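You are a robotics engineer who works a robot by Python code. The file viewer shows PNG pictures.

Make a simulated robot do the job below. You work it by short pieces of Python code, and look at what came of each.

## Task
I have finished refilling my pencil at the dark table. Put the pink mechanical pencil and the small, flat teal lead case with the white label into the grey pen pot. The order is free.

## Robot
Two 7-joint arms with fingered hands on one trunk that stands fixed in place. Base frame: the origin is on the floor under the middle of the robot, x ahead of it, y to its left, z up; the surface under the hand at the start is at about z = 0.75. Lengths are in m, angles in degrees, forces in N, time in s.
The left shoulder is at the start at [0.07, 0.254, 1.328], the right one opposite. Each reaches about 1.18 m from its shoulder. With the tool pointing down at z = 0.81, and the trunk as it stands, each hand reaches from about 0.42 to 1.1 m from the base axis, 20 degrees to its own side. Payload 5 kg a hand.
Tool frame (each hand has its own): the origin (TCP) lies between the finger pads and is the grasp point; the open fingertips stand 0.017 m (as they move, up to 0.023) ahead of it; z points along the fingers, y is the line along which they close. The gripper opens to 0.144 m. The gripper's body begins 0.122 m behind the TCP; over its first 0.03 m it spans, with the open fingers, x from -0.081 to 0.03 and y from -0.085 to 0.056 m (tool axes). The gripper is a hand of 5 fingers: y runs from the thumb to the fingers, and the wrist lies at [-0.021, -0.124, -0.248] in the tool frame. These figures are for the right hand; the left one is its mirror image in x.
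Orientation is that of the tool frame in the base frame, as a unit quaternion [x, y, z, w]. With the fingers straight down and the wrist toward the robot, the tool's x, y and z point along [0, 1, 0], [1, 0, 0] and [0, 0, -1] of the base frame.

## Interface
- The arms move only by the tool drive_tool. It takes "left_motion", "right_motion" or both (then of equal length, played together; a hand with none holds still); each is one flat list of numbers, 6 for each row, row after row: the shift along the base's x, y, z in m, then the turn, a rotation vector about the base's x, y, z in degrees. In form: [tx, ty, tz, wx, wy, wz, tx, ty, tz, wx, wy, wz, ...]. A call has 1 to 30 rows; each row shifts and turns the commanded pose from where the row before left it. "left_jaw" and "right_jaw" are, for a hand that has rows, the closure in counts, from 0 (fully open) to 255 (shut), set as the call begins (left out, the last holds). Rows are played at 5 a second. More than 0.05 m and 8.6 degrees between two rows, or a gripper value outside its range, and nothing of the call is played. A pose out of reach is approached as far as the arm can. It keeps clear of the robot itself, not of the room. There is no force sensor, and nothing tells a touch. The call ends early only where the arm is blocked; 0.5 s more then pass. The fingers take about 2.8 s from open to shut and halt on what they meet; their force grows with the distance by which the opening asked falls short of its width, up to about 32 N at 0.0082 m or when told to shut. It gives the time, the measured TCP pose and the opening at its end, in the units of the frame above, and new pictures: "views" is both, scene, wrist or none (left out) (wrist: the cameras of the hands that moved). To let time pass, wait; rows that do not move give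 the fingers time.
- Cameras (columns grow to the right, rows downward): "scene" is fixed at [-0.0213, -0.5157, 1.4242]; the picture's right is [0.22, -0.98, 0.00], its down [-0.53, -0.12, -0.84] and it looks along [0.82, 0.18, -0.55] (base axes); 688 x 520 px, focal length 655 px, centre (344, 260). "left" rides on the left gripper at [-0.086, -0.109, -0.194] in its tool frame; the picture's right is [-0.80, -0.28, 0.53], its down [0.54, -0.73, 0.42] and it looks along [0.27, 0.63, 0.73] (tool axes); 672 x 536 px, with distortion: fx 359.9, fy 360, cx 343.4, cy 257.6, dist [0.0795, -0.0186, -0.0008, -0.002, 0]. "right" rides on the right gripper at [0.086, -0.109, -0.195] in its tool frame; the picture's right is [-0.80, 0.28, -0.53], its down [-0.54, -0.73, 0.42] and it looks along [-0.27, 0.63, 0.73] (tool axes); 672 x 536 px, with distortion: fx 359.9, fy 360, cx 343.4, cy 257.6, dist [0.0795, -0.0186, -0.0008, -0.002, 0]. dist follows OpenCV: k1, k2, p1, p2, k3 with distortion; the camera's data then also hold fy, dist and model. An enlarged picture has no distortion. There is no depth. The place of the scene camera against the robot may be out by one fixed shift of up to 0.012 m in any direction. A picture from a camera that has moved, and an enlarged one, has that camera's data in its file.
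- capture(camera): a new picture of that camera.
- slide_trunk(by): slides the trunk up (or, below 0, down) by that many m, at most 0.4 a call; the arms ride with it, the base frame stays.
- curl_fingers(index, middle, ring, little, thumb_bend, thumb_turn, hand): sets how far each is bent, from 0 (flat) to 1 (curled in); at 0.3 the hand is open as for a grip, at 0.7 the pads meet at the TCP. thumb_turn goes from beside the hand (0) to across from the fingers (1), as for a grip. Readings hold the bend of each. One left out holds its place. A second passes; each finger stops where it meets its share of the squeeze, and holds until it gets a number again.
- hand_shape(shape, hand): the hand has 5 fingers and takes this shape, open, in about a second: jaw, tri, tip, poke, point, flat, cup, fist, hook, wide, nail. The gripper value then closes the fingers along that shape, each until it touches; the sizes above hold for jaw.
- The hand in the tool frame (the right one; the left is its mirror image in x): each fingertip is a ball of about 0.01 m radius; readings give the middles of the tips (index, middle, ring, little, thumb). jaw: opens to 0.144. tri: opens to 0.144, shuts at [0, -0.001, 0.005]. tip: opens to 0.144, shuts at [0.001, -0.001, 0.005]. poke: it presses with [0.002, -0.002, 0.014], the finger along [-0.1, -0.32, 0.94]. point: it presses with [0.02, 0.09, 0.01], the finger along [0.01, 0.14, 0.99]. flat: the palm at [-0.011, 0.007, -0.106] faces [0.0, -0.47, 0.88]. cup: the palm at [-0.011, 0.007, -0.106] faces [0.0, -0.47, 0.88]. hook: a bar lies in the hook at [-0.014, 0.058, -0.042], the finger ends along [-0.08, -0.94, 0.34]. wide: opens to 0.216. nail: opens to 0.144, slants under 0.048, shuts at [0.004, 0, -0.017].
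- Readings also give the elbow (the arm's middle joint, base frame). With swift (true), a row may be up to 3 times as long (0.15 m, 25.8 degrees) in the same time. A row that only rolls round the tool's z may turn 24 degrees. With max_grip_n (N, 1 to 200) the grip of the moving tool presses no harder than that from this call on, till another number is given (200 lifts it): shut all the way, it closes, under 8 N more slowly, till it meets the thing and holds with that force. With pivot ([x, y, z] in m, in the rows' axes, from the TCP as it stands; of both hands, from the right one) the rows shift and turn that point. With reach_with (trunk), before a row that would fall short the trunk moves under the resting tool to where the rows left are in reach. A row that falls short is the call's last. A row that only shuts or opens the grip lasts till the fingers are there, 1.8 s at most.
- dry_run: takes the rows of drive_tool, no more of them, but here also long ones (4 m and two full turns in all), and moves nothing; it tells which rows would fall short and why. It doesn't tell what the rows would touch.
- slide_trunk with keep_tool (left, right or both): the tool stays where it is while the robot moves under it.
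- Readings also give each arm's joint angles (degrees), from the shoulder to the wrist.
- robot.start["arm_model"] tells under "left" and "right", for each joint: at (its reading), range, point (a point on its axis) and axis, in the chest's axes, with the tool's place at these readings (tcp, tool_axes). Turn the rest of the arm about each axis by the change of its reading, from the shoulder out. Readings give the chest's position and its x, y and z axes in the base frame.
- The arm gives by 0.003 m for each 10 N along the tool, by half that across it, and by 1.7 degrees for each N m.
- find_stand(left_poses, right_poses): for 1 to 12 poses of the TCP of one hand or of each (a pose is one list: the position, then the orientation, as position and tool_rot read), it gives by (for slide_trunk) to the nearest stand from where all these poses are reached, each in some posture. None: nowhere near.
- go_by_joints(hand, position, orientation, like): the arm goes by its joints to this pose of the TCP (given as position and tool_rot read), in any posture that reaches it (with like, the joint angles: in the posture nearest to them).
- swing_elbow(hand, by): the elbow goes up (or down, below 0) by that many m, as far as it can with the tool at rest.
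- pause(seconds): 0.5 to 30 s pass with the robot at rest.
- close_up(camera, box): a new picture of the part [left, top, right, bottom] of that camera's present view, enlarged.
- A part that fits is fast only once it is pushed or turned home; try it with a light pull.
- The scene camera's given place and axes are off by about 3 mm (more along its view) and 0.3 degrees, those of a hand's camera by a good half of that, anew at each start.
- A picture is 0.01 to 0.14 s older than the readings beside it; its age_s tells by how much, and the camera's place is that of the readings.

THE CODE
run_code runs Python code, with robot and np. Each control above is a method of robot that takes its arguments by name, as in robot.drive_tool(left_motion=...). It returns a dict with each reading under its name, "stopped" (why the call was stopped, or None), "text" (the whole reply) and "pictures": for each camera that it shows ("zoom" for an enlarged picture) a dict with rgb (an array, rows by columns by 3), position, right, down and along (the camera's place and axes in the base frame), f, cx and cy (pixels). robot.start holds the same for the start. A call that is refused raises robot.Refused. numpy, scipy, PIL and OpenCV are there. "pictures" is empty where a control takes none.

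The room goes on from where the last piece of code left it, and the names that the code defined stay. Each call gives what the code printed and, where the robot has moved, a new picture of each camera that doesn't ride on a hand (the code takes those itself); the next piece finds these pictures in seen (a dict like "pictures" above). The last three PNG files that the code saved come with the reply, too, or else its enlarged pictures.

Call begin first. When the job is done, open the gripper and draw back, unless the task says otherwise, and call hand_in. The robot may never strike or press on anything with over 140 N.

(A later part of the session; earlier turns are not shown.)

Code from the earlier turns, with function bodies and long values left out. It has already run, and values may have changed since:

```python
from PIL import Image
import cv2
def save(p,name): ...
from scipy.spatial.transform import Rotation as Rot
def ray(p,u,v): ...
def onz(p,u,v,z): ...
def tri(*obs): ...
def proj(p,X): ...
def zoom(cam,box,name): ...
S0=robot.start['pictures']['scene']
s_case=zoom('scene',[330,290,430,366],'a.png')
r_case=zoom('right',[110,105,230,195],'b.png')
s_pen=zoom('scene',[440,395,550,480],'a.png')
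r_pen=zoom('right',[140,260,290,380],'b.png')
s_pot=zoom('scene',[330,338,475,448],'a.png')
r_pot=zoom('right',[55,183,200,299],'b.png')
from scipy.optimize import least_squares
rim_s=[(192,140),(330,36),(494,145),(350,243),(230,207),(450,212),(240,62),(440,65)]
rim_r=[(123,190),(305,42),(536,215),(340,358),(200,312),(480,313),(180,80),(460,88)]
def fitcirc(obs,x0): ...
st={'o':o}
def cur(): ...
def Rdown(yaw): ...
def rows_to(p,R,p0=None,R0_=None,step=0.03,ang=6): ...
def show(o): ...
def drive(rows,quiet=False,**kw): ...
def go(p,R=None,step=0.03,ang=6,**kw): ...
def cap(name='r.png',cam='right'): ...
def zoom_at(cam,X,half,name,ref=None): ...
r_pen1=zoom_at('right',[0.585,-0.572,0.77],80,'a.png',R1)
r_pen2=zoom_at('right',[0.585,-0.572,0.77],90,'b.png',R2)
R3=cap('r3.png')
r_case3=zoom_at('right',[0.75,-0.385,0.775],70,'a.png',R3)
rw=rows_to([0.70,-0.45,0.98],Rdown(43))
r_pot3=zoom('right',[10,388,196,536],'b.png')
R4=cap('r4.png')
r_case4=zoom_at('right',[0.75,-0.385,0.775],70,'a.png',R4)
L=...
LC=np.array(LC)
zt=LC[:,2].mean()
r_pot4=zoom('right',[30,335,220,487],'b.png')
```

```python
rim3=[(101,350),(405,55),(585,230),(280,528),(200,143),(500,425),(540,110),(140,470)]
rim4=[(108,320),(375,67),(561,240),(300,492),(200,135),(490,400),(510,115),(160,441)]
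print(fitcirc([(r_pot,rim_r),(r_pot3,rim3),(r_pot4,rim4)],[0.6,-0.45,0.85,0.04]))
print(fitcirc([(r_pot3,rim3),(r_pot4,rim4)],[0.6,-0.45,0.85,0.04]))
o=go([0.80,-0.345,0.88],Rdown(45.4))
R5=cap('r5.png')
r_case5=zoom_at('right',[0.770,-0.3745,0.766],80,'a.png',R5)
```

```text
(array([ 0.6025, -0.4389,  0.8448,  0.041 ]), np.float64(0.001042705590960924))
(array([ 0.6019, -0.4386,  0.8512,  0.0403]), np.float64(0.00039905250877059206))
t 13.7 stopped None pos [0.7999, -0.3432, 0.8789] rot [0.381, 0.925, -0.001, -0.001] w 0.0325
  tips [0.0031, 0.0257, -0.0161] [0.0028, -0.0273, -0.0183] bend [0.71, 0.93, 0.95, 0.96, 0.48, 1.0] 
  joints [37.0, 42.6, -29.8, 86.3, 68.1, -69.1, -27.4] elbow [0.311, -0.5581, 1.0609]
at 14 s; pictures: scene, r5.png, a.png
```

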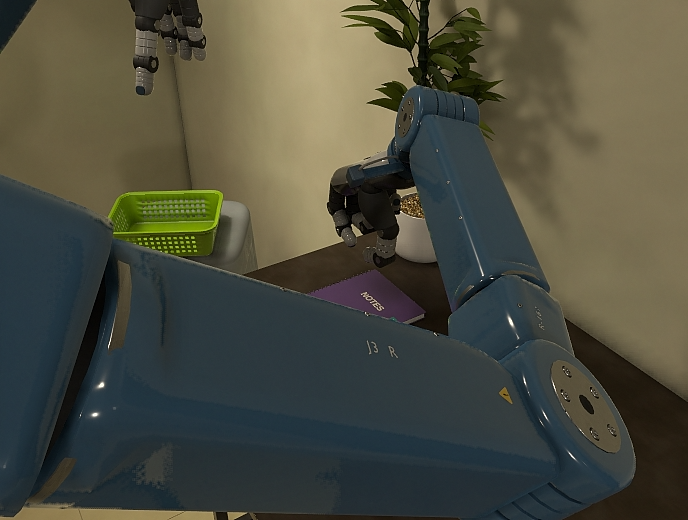

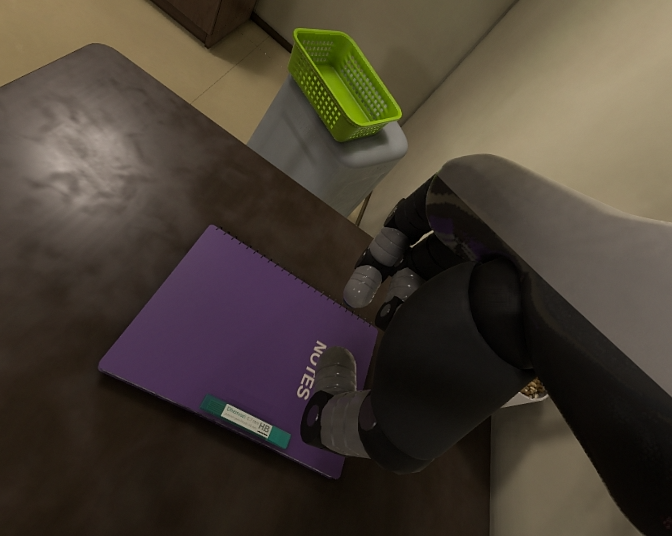

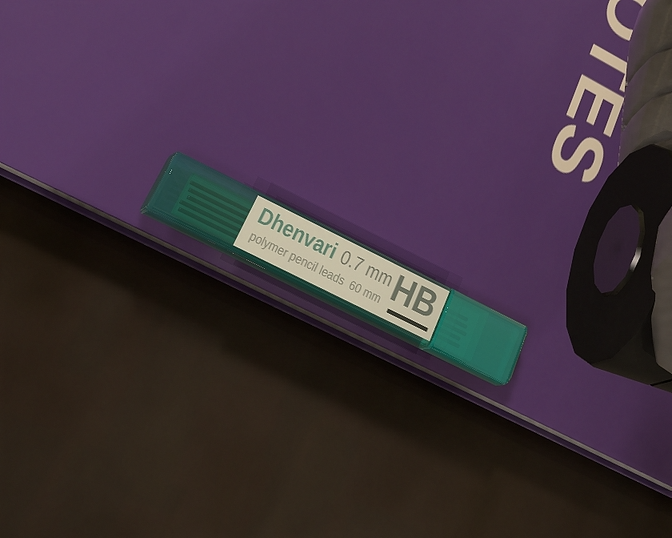

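```python
def camR(p): return np.array([p['right'],p['down'],p['along']]).T
OBS={ 'L0':[(r_case,163,238),(r_case3,206,198),(r_case4,317,163),(r_case5,256,195),(s_case,226,268)],
 'L1':[(r_case,171,269),(r_case3,220,235),(r_case4,303,193),(r_case5,233,245),(s_case,248,290)],
 'L2':[(r_case,349,278),(r_case3,420,186),(r_case4,444,270),(r_case5,430,342),(s_case,394,235)],
 'L3':[(r_case,343,249),(r_case3,406,141),(r_case4,456,239),(r_case5,449,291),(s_case,372,207)],
 'bar0':[(r_case,307,270),(r_case3,373,183),(r_case4,412,249),(r_case5,387,311),(s_case,359,240)],
 'bar1':[(r_case,344,273),(r_case3,413,172),(r_case4,440,263),(r_case5,427,330),(s_case,389,229)],
 'tip':[(r_pen,391,488),(r_pen1,536,388),(r_pen2,531,412),(s_pen,580,485)],
 'cap':[(r_pen,262,48),(r_pen1,16,102),(r_pen2,20,160),(s_pen,127,61)],
 'clip':[(r_pen,335,213),(r_pen1,254,197),(r_pen2,252,236),(s_pen,323,210)],
 'N':[(r_case,306,10),(r_case4,590,24),(s_case,213,29)],
}
def is_scene(p): return np.allclose(p['position'],S0['position'],atol=1e-3)
def corrected(p,x):
    q=dict(p); c=x[6:12] if is_scene(p) else x[:6]
    Rm=camR(p); q['position']=np.array(p['position'])+Rm@c[:3]
    Rn=Rm@Rot.from_rotvec(c[3:]).as_matrix()
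    q['right'],q['down'],q['along']=Rn.T
    return q
def BA(OBS,extra=None):
    names=list(OBS); X0=[tri(*OBS[n])[0] for n in names]
    def f(x):
        res=list(x[:3]/0.0015)+list(x[3:6]/np.radians(0.17))+list(x[6:9]/0.008)+list(x[9:12]/np.radians(0.3))
        for i,n in enumerate(names):
            X=x[12+3*i:15+3*i]
            for p,u,v in OBS[n]:
                q=corrected(p,x); o_,d=ray(q,u,v); e=(X-o_); e=e-d*(e@d)
                res+=list(e/0.0006)
        if extra: res+=list(extra(x))
        return np.array(res)
    s=least_squares(f,np.r_[np.zeros(12),np.ravel(X0)],x_scale=1e-3)
    cov=np.linalg.inv(s.jac.T@s.jac); sd=np.sqrt(np.diag(cov))
    print('cost',s.cost,'wrist',s.x[:3],np.degrees(s.x[3:6]),'scene',s.x[6:9],np.degrees(s.x[9:12]))
    for i,n in enumerate(names): print(n,s.x[12+3*i:15+3*i],sd[12+3*i:15+3*i])
    return s.x,{n:s.x[12+3*i:15+3*i] for i,n in enumerate(names)}
CX,PT=BA(OBS)
C=lambda p:corrected(p,CX)
print(fitcirc([(C(r_pot),rim_r),(C(r_pot3),rim3),(C(r_pot4),rim4),(C(s_pot),rim_s)],[0.6,-0.45,0.85,0.04]))
print('base',fitcirc([(C(s_pot),[(186,395),(240,468),(335,494),(420,470),(468,410)]),(C(r_pot),[(117,385),(170,470),(300,511),(400,485),(465,415)])],[0.6,-0.45,0.75,0.04]))
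print('case bottom', tri((C(s_case),188,336),(C(r_case),94,283)), tri((C(s_case),462,222),(C(r_case),422,296)))
print('book corner', tri((C(s_case),657,152),(C(r_case),629,311)), tri((C(s_case),655,184),(C(r_case),619,333)))
```

```text
cost 25.39208894590842 wrist [-0.0009  0.0007 -0.0011] [ 0.3683  0.0039 -0.0248] scene [-0.0088  0.0014 -0.0055] [-0.0673 -0.2882 -0.0738]
L0 [ 0.7578 -0.3551  0.7705] [0.0008 0.0005 0.0023]
L1 [ 0.7514 -0.3615  0.7702] [0.0008 0.0005 0.0023]
L2 [ 0.7803 -0.3909  0.7696] [0.0009 0.0005 0.0023]
L3 [ 0.7874 -0.3842  0.7705] [0.0009 0.0005 0.0023]
bar0 [ 0.7747 -0.3829  0.7705] [0.0009 0.0005 0.0023]
bar1 [ 0.7811 -0.3889  0.7699] [0.0009 0.0005 0.0023]
tip [ 0.5463 -0.6166  0.7548] [0.0005 0.0005 0.002 ]
cap [ 0.6435 -0.5172  0.7554] [0.0006 0.0004 0.0022]
clip [ 0.6098 -0.5623  0.7539] [0.0005 0.0005 0.0021]
N [ 0.8581 -0.3312  0.7628] [0.0022 0.001  0.0032]
(array([ 0.6023, -0.4377,  0.8476,  0.0409]), np.float64(0.001244025736277965))
base (array([ 0.603 , -0.438 ,  0.7512,  0.0414]), np.float64(0.000656916101441897))
case bottom (array([ 0.7398, -0.3505,  0.7639]), [0.00035923968759410353, 0.0003592396875942234]) (array([ 0.7957, -0.4044,  0.7631]), [0.00023272318541487147, 0.0002327231854145932])
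book corner (array([ 0.837 , -0.4452,  0.7599]), [0.00011585227110046832, 0.00011585227110043541]) (array([ 0.8362, -0.4455,  0.7508]), [9.196226273329254e-05, 9.196226273317686e-05])
at 14 s; pictures: none, as the robot has not moved
```

```python
o=drive([0.0]*6*5,right_jaw=218)
def tipsw(o=None):
    o=o or st['o']; p=np.array(o['right_position']);R=Rot.from_quat(o['right_tool_rot'])
    return p+R.apply(o['right_fingertips'][0]),p+R.apply(o['right_fingertips'][4])
a,b=tipsw(); print(a,b)
S=C(cap(None,'scene'))
sz=zoom_at('scene',(a+b)/2+[0,0,0.01],55,'a.png',S)
rz=zoom_at('right',(a+b)/2,85,'b.png')
print(proj(C(sz),a),proj(C(sz),b),proj(C(rz),a),proj(C(rz),b))
# notebook edge
for p,pts in [(r_case5,[(0,163),(336,322),(672,481)]),(r_case4,[(0,56),(330,232),(650,408)])]:
    for u,v in pts:
        X=onz(C(p),u,v,0.7625); print(X,(X[:2]-[0.7695,-0.3735])@[np.cos(np.radians(45.4)),np.sin(np.radians(45.4))])
P=np.array([onz(C(r_case5),u,v,0.770) for u,v in [(176,151),(143,207),(508,382),(528,325)]]); print(P,P.mean(0),np.linalg.norm(P[0]-P[1]),np.linalg.norm(P[2]-P[3]))
```

```text
t 15.4 stopped None pos [0.7998, -0.3434, 0.8794] rot [0.381, 0.925, 0.0, 0.002] w 0.0198
  tips [0.0041, 0.0205, -0.0149] [0.0028, -0.0221, -0.0164] bend [0.72, 0.93, 0.95, 0.96, 0.49, 1.0] 
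  joints [36.8, 42.7, -29.7, 86.5, 68.0, -68.7, -27.4] elbow [0.308, -0.5559, 1.0602]
[ 0.8113 -0.3259  0.8943] [ 0.7822 -0.3571  0.8958]
[295.9061 260.3458] [396.8981 332.8975] [370.5251 164.8334] [306.7062 399.4079]
[ 0.72   -0.3345  0.7625] -0.006922406430413477
[ 0.7683 -0.3817  0.7625] -0.006708400138369811
[ 0.8234 -0.4358  0.7625] -0.006463716638487269
[ 0.6933 -0.3078  0.7625] -0.006681207207578039
[ 0.7581 -0.371   0.7625] -0.006224652083499539
[ 0.8284 -0.4416  0.7625] -0.007110853955259501
[[ 0.7466 -0.343   0.77  ]
 [ 0.7389 -0.3502  0.77  ]
 [ 0.7936 -0.4039  0.77  ]
 [ 0.8008 -0.3964  0.77  ]] [ 0.77   -0.3734  0.77  ] 0.010530253925141682 0.010462173292181819
at 15 s; pictures: scene, a.png, b.png
```

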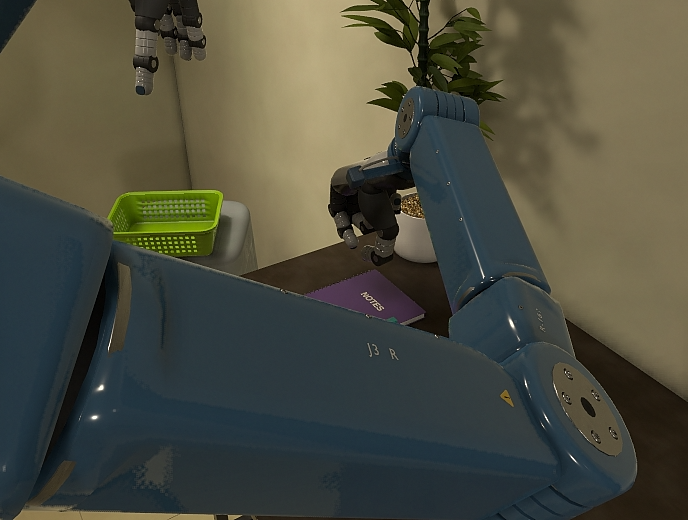

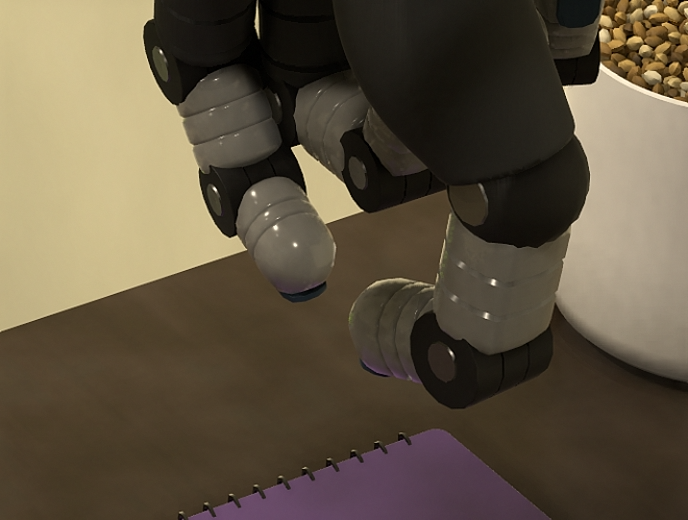

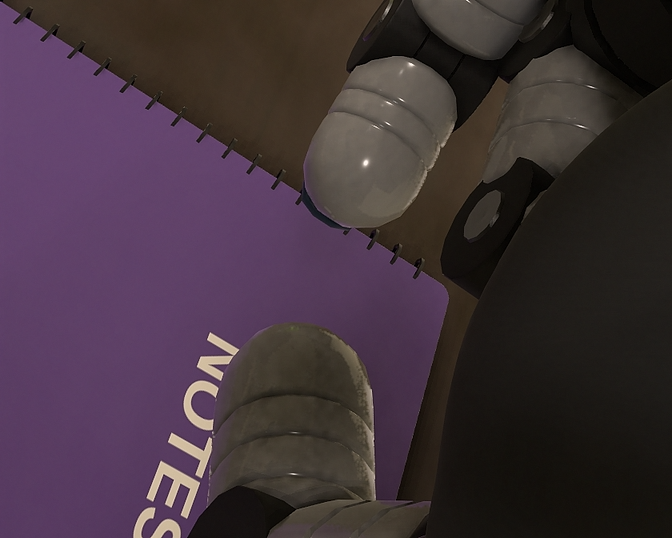

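```python
o=robot.slide_trunk(by=-0.13,keep_tool='right'); st['o']=o; show(o)
YAW=45.4; Rg=Rdown(YAW)
ex,ey=Rg.apply([1,0,0]),Rg.apply([0,1,0])
cc=np.array([0.770,-0.3734,0])
G=cc-0.013*ex-0.0035*ex+(0.0008+0.001)*ey
print(G)
o=go([G[0],G[1],0.80],Rg,step=0.02)
o=go([G[0],G[1],0.785],Rg,step=0.008)
R6=cap(None)
r_case6=zoom_at('right',cc+[0,0,0.77]-0.005*ex,90,'a.png',R6)
s6=zoom_at('scene',cc+[0,0,0.785],55,'b.png',C(cap(None,'scene')))
```

```text
t 18.1 stopped None pos [0.7996, -0.344, 0.8797] rot [0.381, 0.925, 0.0, 0.002] w 0.0198
  tips [0.0041, 0.0205, -0.0149] [0.0028, -0.0221, -0.0164] bend [0.72, 0.93, 0.95, 0.96, 0.49, 1.0] 
  joints [45.3, 44.9, -28.4, 91.3, 71.0, -78.7, -21.2] elbow [0.3357, -0.5703, 0.9771]
[ 0.783  -0.3837  0.    ]
t 19.6 stopped None pos [0.7834, -0.3841, 0.799] rot [0.381, 0.925, 0.0, 0.001] w 0.0198
  tips [0.0041, 0.0205, -0.0149] [0.0028, -0.0221, -0.0164] bend [0.72, 0.93, 0.95, 0.96, 0.49, 1.0] 
  joints [37.3, 47.3, -26.8, 89.5, 72.2, -72.3, -27.6] elbow [0.2952, -0.5851, 0.9554]
t 20.4 stopped None pos [0.783, -0.382, 0.7854] rot [0.378, 0.926, 0.001, 0.001] w 0.0198
  tips [0.0041, 0.0205, -0.0149] [0.0028, -0.0221, -0.0164] bend [0.72, 0.93, 0.95, 0.96, 0.49, 1.0] 
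  joints [36.5, 46.9, -27.0, 88.7, 72.2, -71.4, -28.8] elbow [0.2949, -0.585, 0.9515]
at 20 s; pictures: scene, a.png, b.png
```

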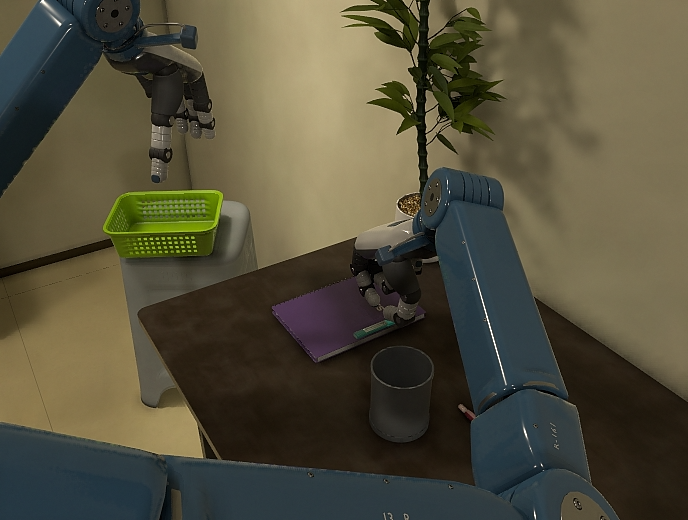

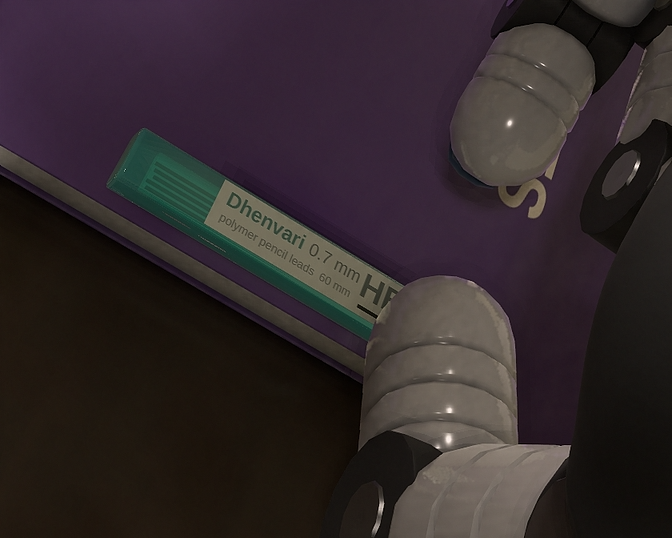

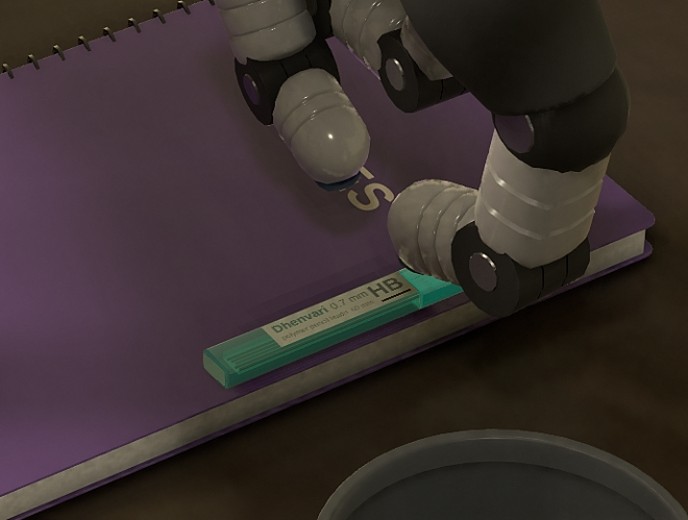

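```python
a,b=tipsw(); print(a,b)
for p in (C(r_case6),C(s6)):
    print('idx',proj(p,a),'thumb',proj(p,b),'L0',proj(p,PT['L0']),'L1',proj(p,PT['L1']))
print('idx ball',tri((C(r_case6),503,135),(C(s6),334,147)))
print('thumb ball',tri((C(r_case6),444,345),(C(s6),428,222)))
print('idx nail',tri((C(r_case6),470,183),(C(s6),345,188)))
print('L0',tri((C(r_case6),225,179),(C(s6),262,327)),'L1',tri((C(r_case6),205,222),(C(s6),281,346)))
OBS['L0']+=[(r_case6,225,179),(s6,262,327)];OBS['L1']+=[(r_case6,205,222),(s6,281,346)];OBS['bar0']+=[(r_case6,357,306),(s6,381,301)]
CX,PT=BA(OBS)
print('idx ball',tri((C(r_case6),503,135),(C(s6),334,147)))
print('idx nail',tri((C(r_case6),470,183),(C(s6),345,188)))
```

```text
[ 0.7944 -0.3645  0.8003] [ 0.7655 -0.3958  0.8017]
idx [498.2399 129.7282] thumb [435.4125 351.8485] L0 [225.8952 177.7969] L1 [204.2172 221.5734]
idx [327.8156 151.3825] thumb [430.6025 232.5434] L0 [260.638  326.9523] L1 [280.7508 347.2699]
idx ball (array([ 0.792 , -0.3664,  0.8038]), [9.775081952733922e-05, 9.775081952727893e-05])
thumb ball (array([ 0.7647, -0.3953,  0.8056]), [0.0001277653736380852, 0.00012776537363829737])
idx nail (array([ 0.7906, -0.3704,  0.7925]), [0.0004753147562552119, 0.0004753147562552339])
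L0 (array([ 0.7572, -0.3554,  0.771 ]), [9.219824977245498e-05, 9.21982497724091e-05]) L1 (array([ 0.7512, -0.3617,  0.7708]), [5.16779478667088e-05, 5.167794786678198e-05])
cost 25.774426436162567 wrist [-0.0009  0.0006 -0.001 ] [ 0.3483 -0.0043 -0.025 ] scene [-0.0089  0.0013 -0.0056] [-0.079  -0.2826 -0.0844]
L0 [ 0.7578 -0.3551  0.7702] [0.0007 0.0005 0.002 ]
L1 [ 0.7515 -0.3615  0.7701] [0.0007 0.0005 0.0019]
L2 [ 0.7805 -0.3909  0.7693] [0.0008 0.0005 0.002 ]
L3 [ 0.7875 -0.3842  0.7702] [0.0009 0.0005 0.0021]
bar0 [ 0.7748 -0.3828  0.7702] [0.0008 0.0004 0.002 ]
bar1 [ 0.7812 -0.3889  0.7696] [0.0008 0.0005 0.002 ]
tip [ 0.5463 -0.6166  0.7546] [0.0005 0.0005 0.002 ]
cap [ 0.6435 -0.5172  0.7552] [0.0006 0.0004 0.002 ]
clip [ 0.6097 -0.5623  0.7538] [0.0005 0.0004 0.002 ]
N [ 0.8583 -0.3311  0.7623] [0.0021 0.0009 0.0028]
idx ball (array([ 0.7926, -0.3662,  0.8032]), [0.00011754739382332652, 0.00011754739382326959])
idx nail (array([ 0.791 , -0.3702,  0.7919]), [0.0004622626041689684, 0.00046226260416906267])
at 20 s; pictures: none, as the robot has not moved
```

```python
o=drive([0,0,-0.005,0,0,0]*4)
def look2(X,h1=90,h2=55):
    rp=zoom_at('right',X,h1,'a.png'); sp=zoom_at('scene',X,h2,'b.png',C(cap(None,'scene'))); return rp,sp
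r7,s7=look2(cc+[0,0,0.772]-0.005*ex,80,40)
a,b=tipsw(); print(a,b,(a-cc)@ey,(b-cc)@ey)
```

```text
t 21.5 stopped None pos [0.783, -0.3825, 0.7646] rot [0.377, 0.926, 0.001, 0.001] w 0.0198
  tips [0.0041, 0.0205, -0.0149] [0.0028, -0.0221, -0.0164] bend [0.72, 0.93, 0.95, 0.96, 0.49, 1.0] 
  joints [35.5, 46.3, -27.3, 87.5, 71.8, -69.9, -29.9] elbow [0.2881, -0.5819, 0.9428]
[ 0.7943 -0.365   0.7795] [ 0.7655 -0.3964  0.7809] 0.02308819168338067 -0.019508330697712174
at 22 s; pictures: scene, a.png, b.png
```

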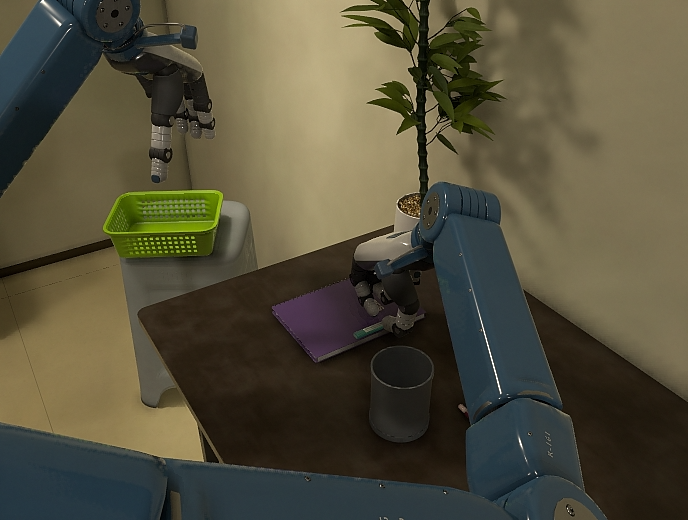

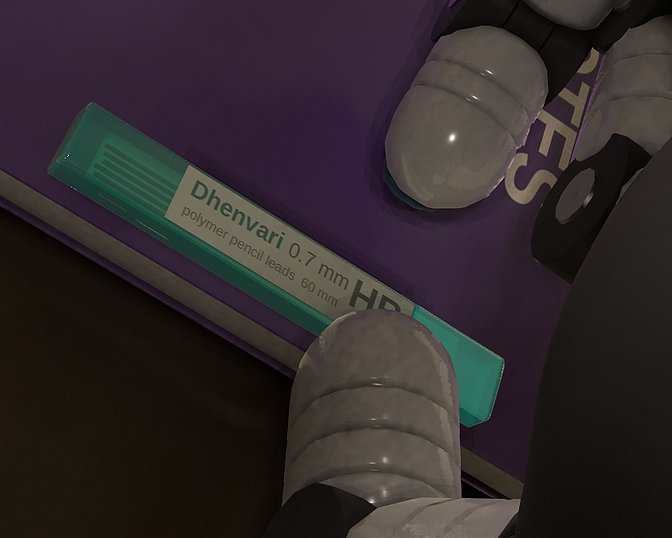

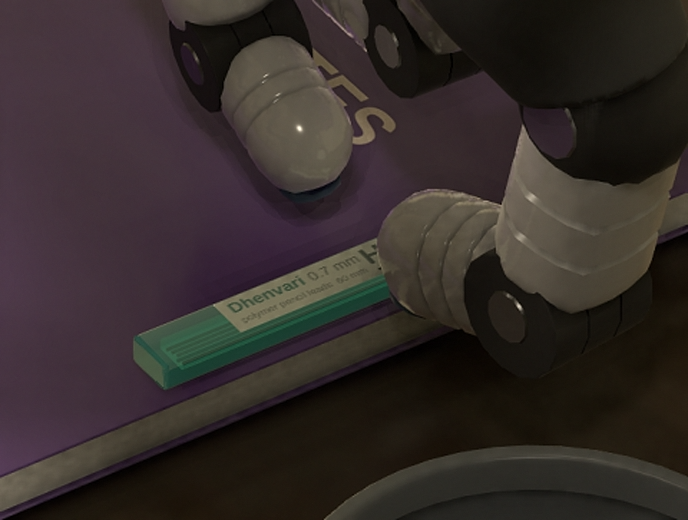

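```python
o=drive([0,0,-0.002,0,0,0]*2)
r8,s8=look2(cc+[0,0,0.772]-0.005*ex,80,40)
print(tri((C(r7),405,205),(C(s7),320,198)))
```

```text
t 22.3 stopped None pos [0.7833, -0.3826, 0.7617] rot [0.377, 0.926, 0.001, 0.001] w 0.0198
  tips [0.0041, 0.0205, -0.0149] [0.0028, -0.0221, -0.0164] bend [0.72, 0.93, 0.95, 0.96, 0.49, 1.0] 
  joints [35.2, 46.2, -27.3, 87.3, 71.7, -69.6, -30.2] elbow [0.2893, -0.5814, 0.9408]
(array([ 0.7873, -0.3697,  0.7749]), [0.0003437722633409541, 0.00034377226334077757])
at 22 s; pictures: scene, a.png, b.png
```

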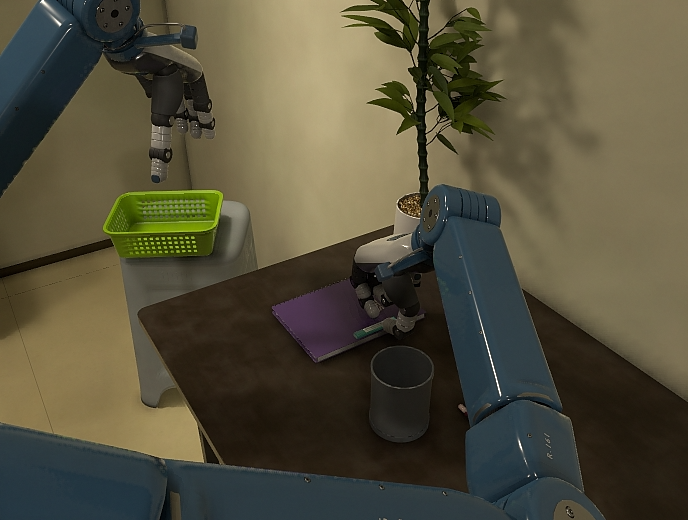

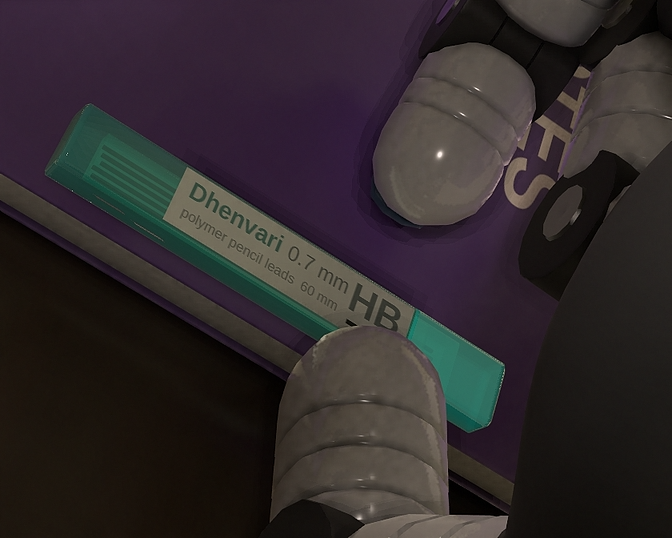

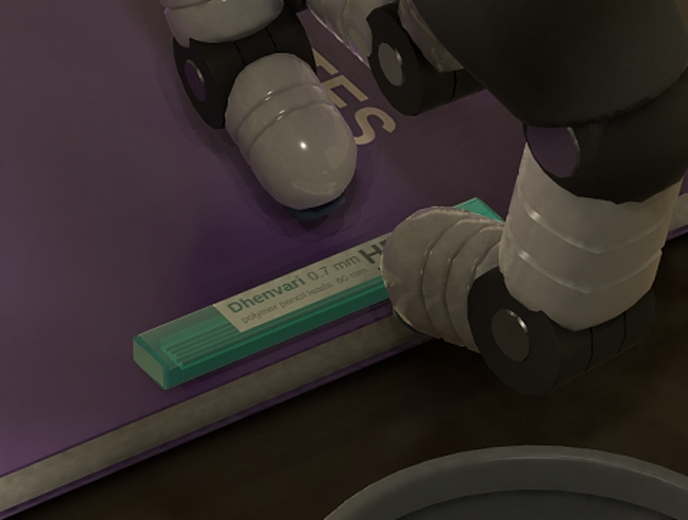

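```python
o=drive([0,0,-0.00125,0,0,0]*2)
r9,s9=look2(cc+[0,0,0.772]-0.005*ex,80,40)
```

```text
t 23.2 stopped None pos [0.7835, -0.3819, 0.7588] rot [0.377, 0.926, 0.001, 0.001] w 0.0198
  tips [0.0041, 0.0205, -0.0149] [0.0028, -0.0221, -0.0164] bend [0.72, 0.93, 0.95, 0.96, 0.49, 1.0] 
  joints [35.1, 46.2, -27.3, 87.4, 71.6, -69.4, -30.2] elbow [0.2874, -0.581, 0.9422]
at 23 s; pictures: scene, a.png, b.png
```

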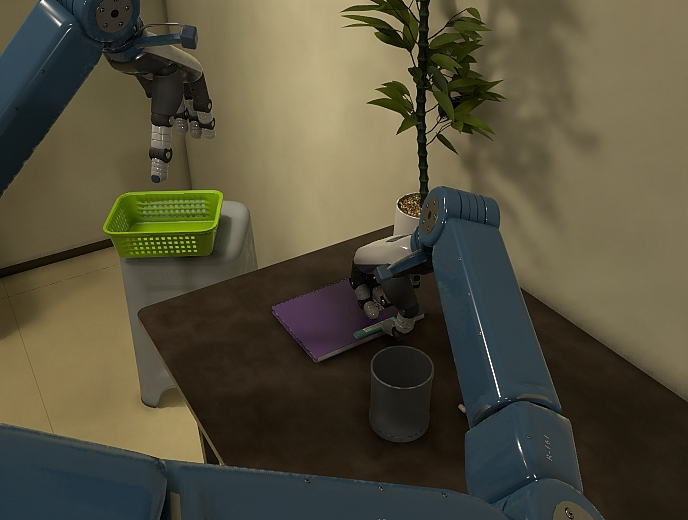

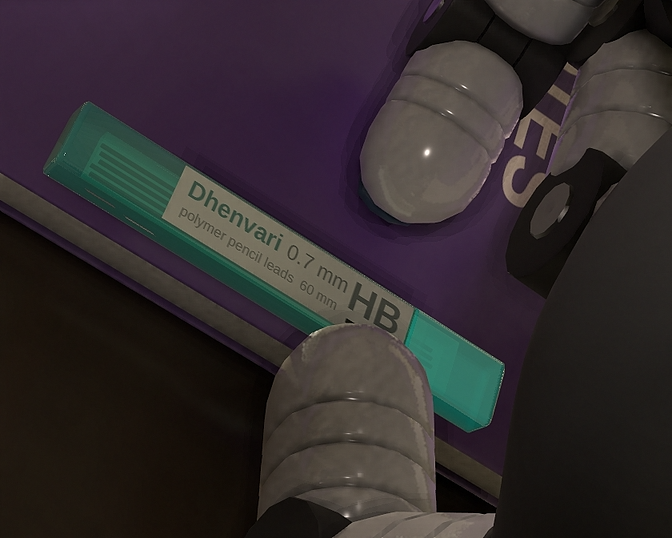

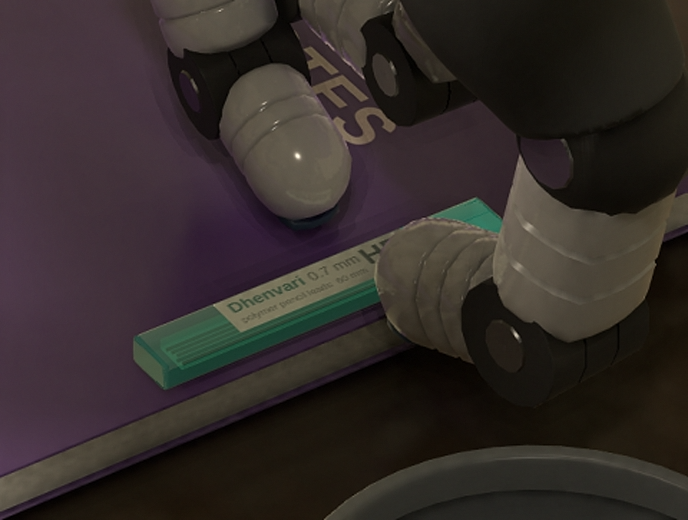

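```python
def match(pa,pb,box):
    A=cv2.cvtColor(pa['rgb'],cv2.COLOR_RGB2GRAY).astype(np.float32);B=cv2.cvtColor(pb['rgb'],cv2.COLOR_RGB2GRAY).astype(np.float32)
    l,t,r_,b_=box; m=cv2.matchTemplate(B,A[t:b_,l:r_],cv2.TM_CCOEFF_NORMED); _,mx,_,loc=cv2.minMaxLoc(m)
    return loc[0]-l,loc[1]-t,round(mx,2)
prev=s9
for i in range(2):
    o=drive([0,0,-0.0015,0,0,0])
    r10,s10=look2(cc+[0,0,0.772]-0.005*ex,80,40)
    print('idx',match(s9,s10,(255,120,335,205)),'thumb',match(s9,s10,(400,235,470,320)),'thumb base',match(s9,s10,(520,110,660,260)),'case',match(s9,s10,(130,290,300,390)))
def enh(p,name,g=0.6):
    Image.fromarray((255*(p['rgb']/255.)**g).astype(np.uint8)).save(name)
enh(s10,'b.png');enh(r10,'a.png')
```

```text
t 23.8 stopped None pos [0.7816, -0.3833, 0.7578] rot [0.377, 0.926, 0.001, 0.001] w 0.0198
  tips [0.0041, 0.0205, -0.0149] [0.0028, -0.0221, -0.0164] bend [0.72, 0.93, 0.95, 0.96, 0.49, 1.0] 
  joints [35.0, 46.2, -27.3, 87.3, 71.6, -69.4, -30.3] elbow [0.2874, -0.581, 0.9422]
idx (5, 6, 0.97) thumb (5, 6, 0.97) thumb base (5, 6, 0.99) case (0, 0, 1.0)
t 24.1 stopped None pos [0.784, -0.3811, 0.7582] rot [0.377, 0.926, 0.001, 0.001] w 0.0198
  tips [0.0045, 0.0202, -0.0163] [0.0028, -0.0221, -0.0164] bend [0.72, 0.93, 0.95, 0.96, 0.49, 1.0] 
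  joints [35.0, 46.1, -27.3, 87.1, 71.6, -69.3, -30.5] elbow [0.2888, -0.5811, 0.9408]
idx (3, 6, 0.98) thumb (2, 7, 0.97) thumb base (2, 7, 1.0) case (0, 0, 1.0)
at 24 s; pictures: scene, b.png, a.png
```

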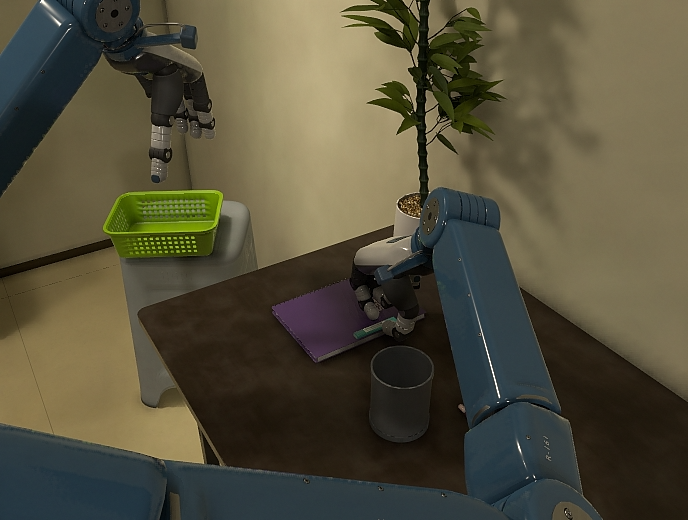

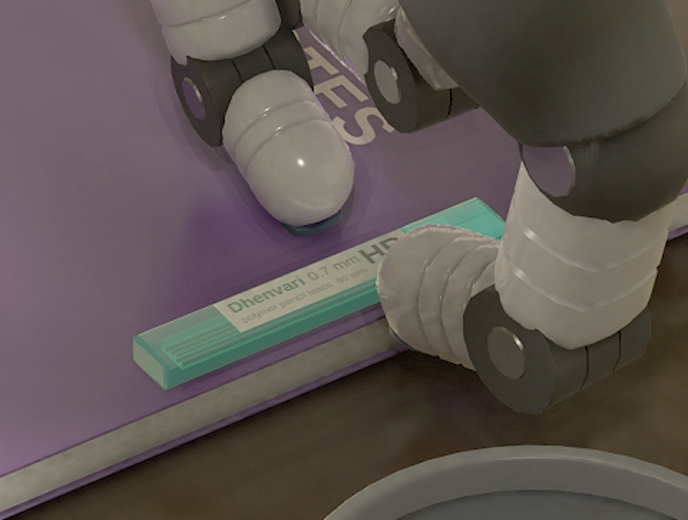

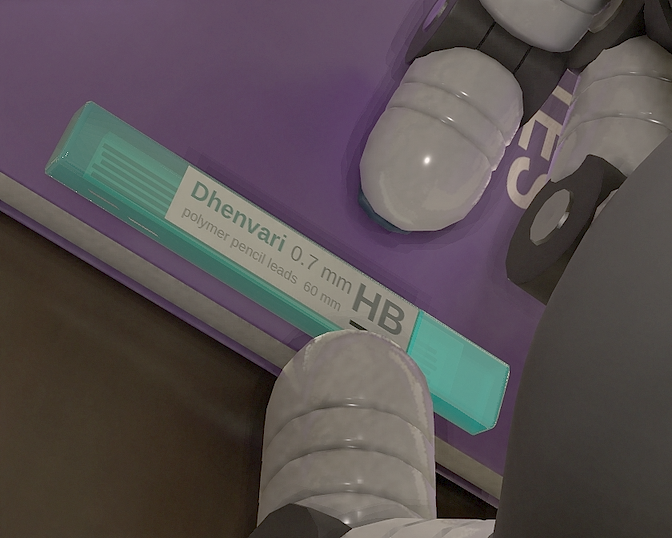

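```python
o=drive([0,0,0.002,0,0,0])
o=drive([0.0]*6*3,right_jaw=255,max_grip_n=5)
o=robot.pause(seconds=1.0); st['o']=o; show(o)
r11,s11=look2(cc+[0,0,0.772]-0.005*ex,80,40)
enh(s11,'b.png');enh(r11,'a.png')
```

```text
t 24.6 stopped None pos [0.7837, -0.3813, 0.7583] rot [0.377, 0.926, 0.001, 0.001] w 0.0211
  tips [0.0046, 0.021, -0.0159] [0.0028, -0.0221, -0.0164] bend [0.72, 0.93, 0.95, 0.96, 0.49, 1.0] 
  joints [35.0, 46.1, -27.3, 87.2, 71.6, -69.3, -30.4] elbow [0.2896, -0.5814, 0.9404]
t 26.5 stopped None pos [0.7831, -0.3819, 0.758] rot [0.378, 0.926, 0.001, 0.0] w 0.0038
  tips [0.0049, 0.0107, -0.0167] [0.003, -0.0149, -0.0174] bend [0.74, 0.98, 1.0, 1.0, 0.53, 1.0] 
  joints [35.0, 46.1, -27.3, 87.2, 71.6, -69.4, -30.3] elbow [0.2896, -0.5814, 0.9404]
t 27.5 stopped None pos [0.7831, -0.3818, 0.758] rot [0.378, 0.926, 0.001, 0.0] w 0.0038
  tips [0.0049, 0.0107, -0.0167] [0.003, -0.0149, -0.0174] bend [0.74, 1.0, 1.0, 1.0, 0.53, 1.0] 
  joints [35.1, 46.1, -27.3, 87.2, 71.6, -69.4, -30.3] elbow [0.2874, -0.5828, 0.9394]
at 27 s; pictures: scene, b.png, a.png
```

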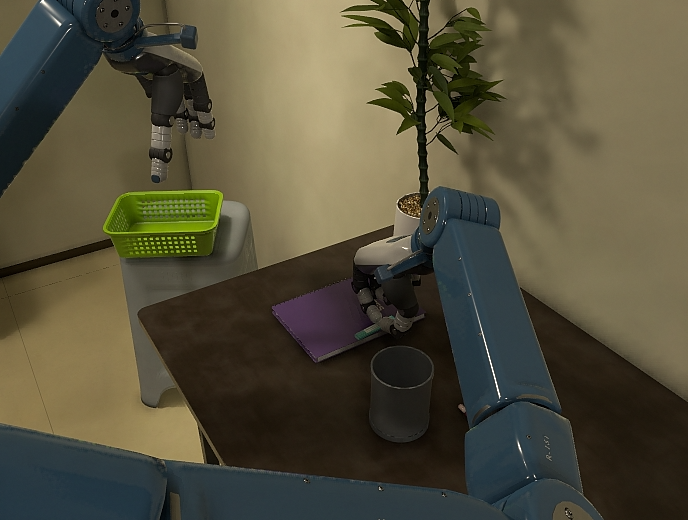

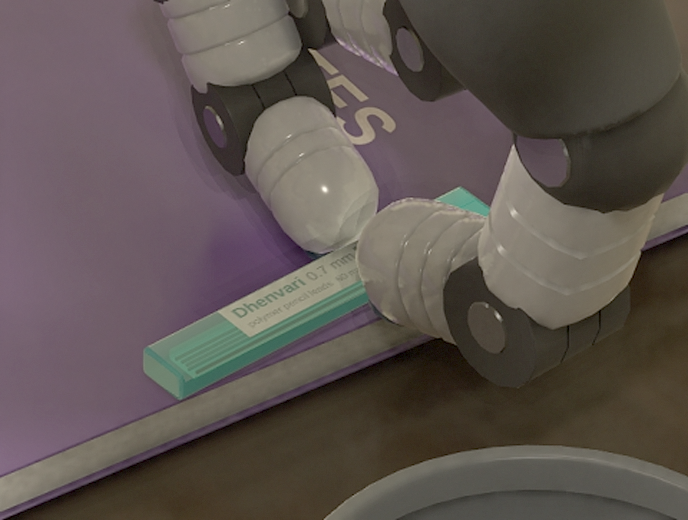

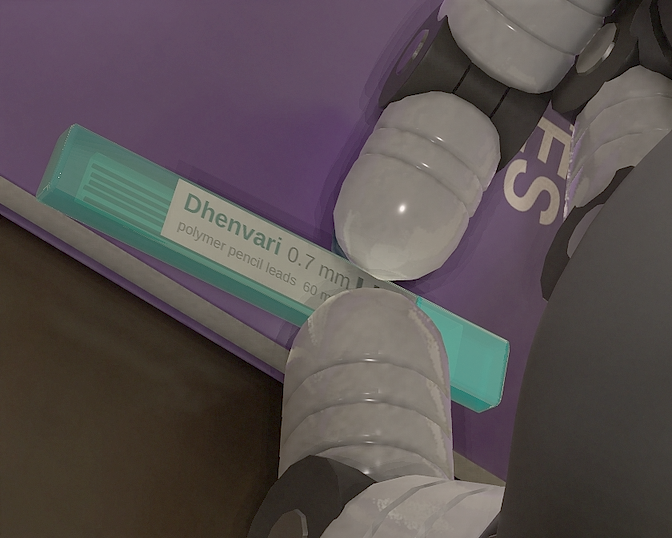

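```python
o=drive([0,0,0.004,0,0,0]*2+[0,0,0.008,0,0,0])
r12,s12=look2(cc+[0,0,0.785]-0.005*ex,80,45)
enh(s12,'b.png');enh(r12,'a.png')
```

```text
t 28.5 stopped None pos [0.7846, -0.3829, 0.7744] rot [0.377, 0.926, 0.001, 0.001] w 0.0033
  tips [0.0056, 0.0105, -0.015] [0.003, -0.0149, -0.0174] bend [0.74, 1.0, 1.0, 1.0, 0.54, 1.0] 
  joints [35.9, 46.5, -27.1, 88.0, 71.9, -70.6, -29.5] elbow [0.29, -0.583, 0.9454]
at 28 s; pictures: scene, b.png, a.png
```

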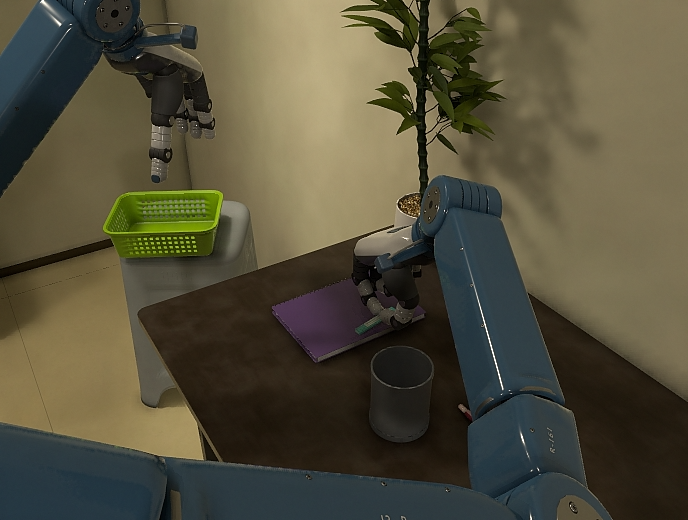

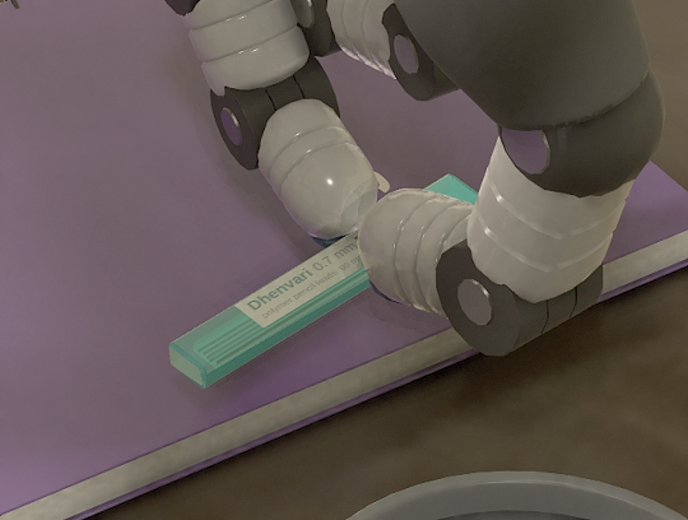

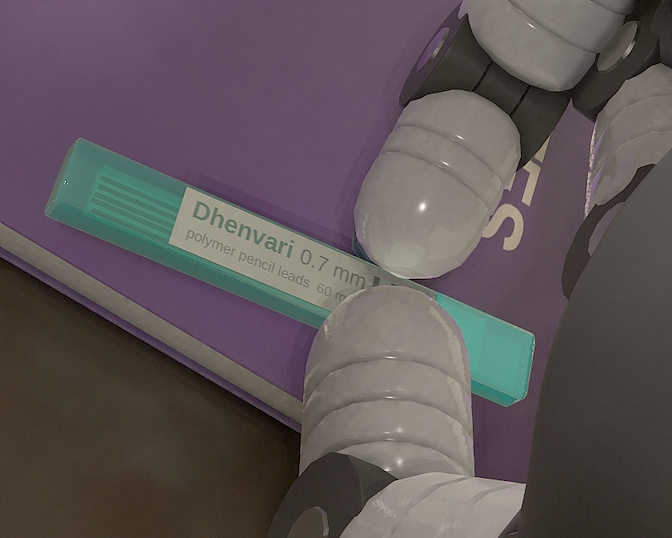

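```python
def totool(X):
    p,R=cur(); return R.inv().apply(np.array(X)-p)
A,e1=tri((C(r12),78,138),(C(s12),169,343)); B,e2=tri((C(r12),534,335),(C(s12),450,174))
l0,_=tri((C(r12),186,186),(C(s12),236,305)); l1,_=tri((C(r12),168,243),(C(s12),266,327))
print(A,e1,totool(A),B,e2,totool(B),totool(l0),totool(l1))
o=robot.pause(seconds=2); st['o']=o; show(o)
r13,s13=look2(cc+[0,0,0.785]-0.005*ex,80,45)
print(match(r12,r13,(30,130,200,260)),match(r12,r13,(380,150,470,240)))
POT=np.array([0.6023,-0.438,0.848])
for yaw in (20,45,60,75,90):
  for th in (55,70):
    R=Rdown(yaw)*Rot.from_euler('y',-th,degrees=True)
    rw=rows_to([0.69,-0.41,0.94],Rg,step=1,ang=200)+rows_to(POT+[0,0,0.10],R,np.array([0.69,-0.41,0.94]),Rg,step=1,ang=200)+[0,0,-0.08,0,0,0]
    d=robot.dry_run(right_motion=rw)
    print(yaw,th,R.apply([1,0,0]),d['text'].split('\n')[0])
print(d.keys())
```

```text
[ 0.7423 -0.347   0.7814] [0.0008289136448818965, 0.0008289136448818562] [ 0.0554 -0.0038 -0.0071] [ 0.7991 -0.3941  0.7906] [0.0002774392187476113, 0.000277439218747769] [-0.0182  0.0022 -0.0162] [ 0.0388 -0.003  -0.0093] [ 0.0378 -0.0122 -0.0096]
t 30.5 stopped None pos [0.7842, -0.3829, 0.7743] rot [0.377, 0.926, 0.001, 0.0] w 0.0033
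  tips [0.0047, 0.0113, -0.0167] [0.0045, -0.0153, -0.0174] bend [0.74, 1.0, 1.0, 1.0, 0.54, 1.0] 
  joints [35.9, 46.6, -27.1, 88.1, 71.9, -70.6, -29.4] elbow [0.29, -0.583, 0.9454]
(-10, -15, 0.77) (-1, 3, 0.96)
20 55 [-0.1962  0.539  -0.8192] every row is in reach
20 70 [-0.117   0.3214 -0.9397] every row is in reach
45 55 [-0.4056  0.4056 -0.8192] every row is in reach
45 70 [-0.2418  0.2418 -0.9397] right hand would fall short: row 2 (row 2: joint 4 at its end (1 is at the shoulder); short by 0.012 m and 8.0 degrees; another posture of the arm reaches the last pose; with reach_with the robot looks for a place from which the rows are in reach)
60 55 [-0.4967  0.2868 -0.8192] every row is in reach
60 70 [-0.2962  0.171  -0.9397] every row is in reach
75 55 [-0.554   0.1485 -0.8192] every row is in reach
75 70 [-0.3304  0.0885 -0.9397] every row is in reach
90 55 [-0.5736  0.     -0.8192] every row is in reach
90 70 [-0.342   0.     -0.9397] every row is in reach
dict_keys(['stopped', 'text', 'every row is in reach', 'right fingertips at the last pose, as now bent (base frame)', 'pictures'])
at 30 s; pictures: scene, a.png, b.png
```

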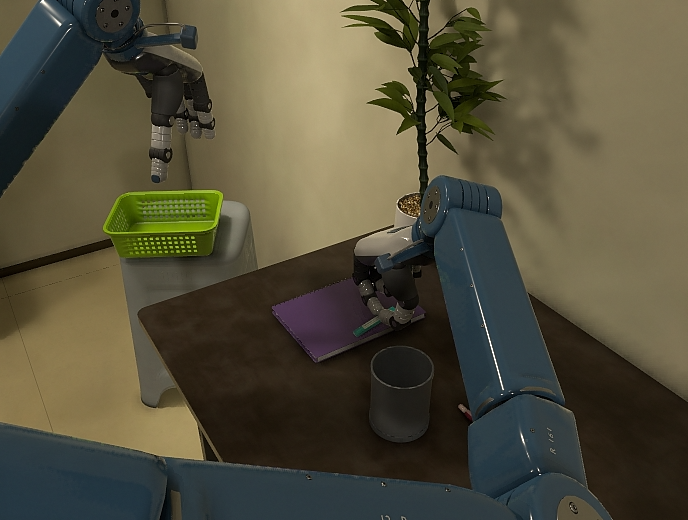

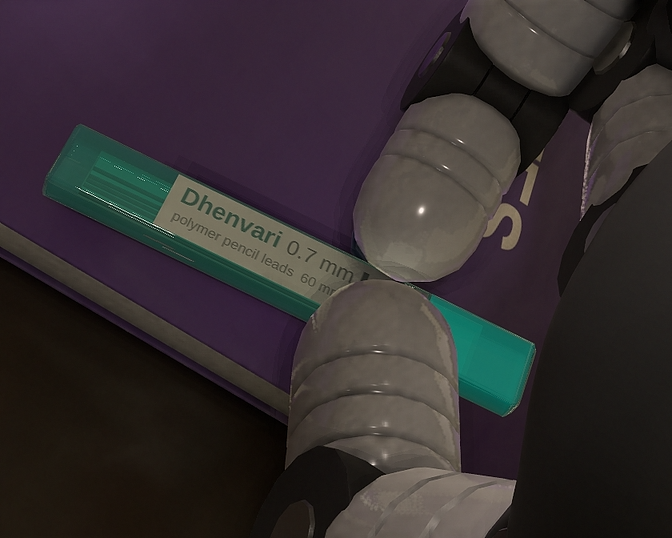

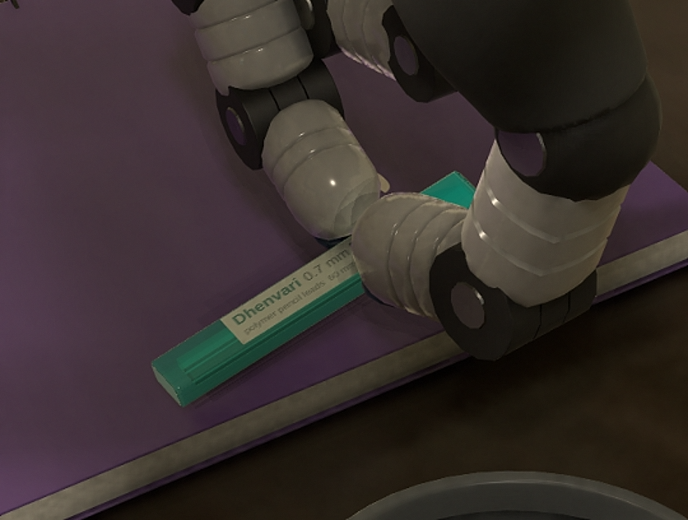

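```python
def casepose(rp,sp,pr,ps):
    out=[]
    for a_,b_ in zip(pr,ps):
        X,e=tri((C(rp),*a_),(C(sp),*b_)); out.append(X); print(X,round(e[0],4),'tool',totool(X))
    return out
casepose(r13,s13,[(79,124),(178,174),(154,223),(536,345)],[(151,361),(221,320),(243,344),(457,171)])
o=robot.pause(seconds=2); st['o']=o; show(o)
r14,s14=look2(cc+[0,0,0.785]-0.005*ex,80,45)
print(match(r13,r14,(30,130,200,260)),match(r13,r14,(380,150,470,240)))
enh(s14,'b.png');enh(r14,'a.png')
```

```text
[ 0.7492 -0.3418  0.7702] 0.0009 tool [0.0537 0.0049 0.0042]
[ 0.7592 -0.3541  0.7755] 0.0006 tool [ 0.038   0.0032 -0.0011]
[ 0.7529 -0.3602  0.7752] 0.0008 tool [ 0.0382 -0.0056 -0.0009]
[ 0.796  -0.3959  0.794 ] 0.0003 tool [-0.0175 -0.0011 -0.0197]
t 32.5 stopped None pos [0.7842, -0.3829, 0.7742] rot [0.377, 0.926, 0.001, 0.0] w 0.0032
  tips [0.0047, 0.0113, -0.0167] [0.0038, -0.0148, -0.0178] bend [0.74, 1.0, 1.0, 1.0, 0.54, 1.0] 
  joints [35.9, 46.6, -27.1, 88.1, 71.9, -70.6, -29.4] elbow [0.29, -0.583, 0.9454]
(-7, 23, 0.76) (0, 0, 0.98)
at 32 s; pictures: scene, b.png, a.png
```

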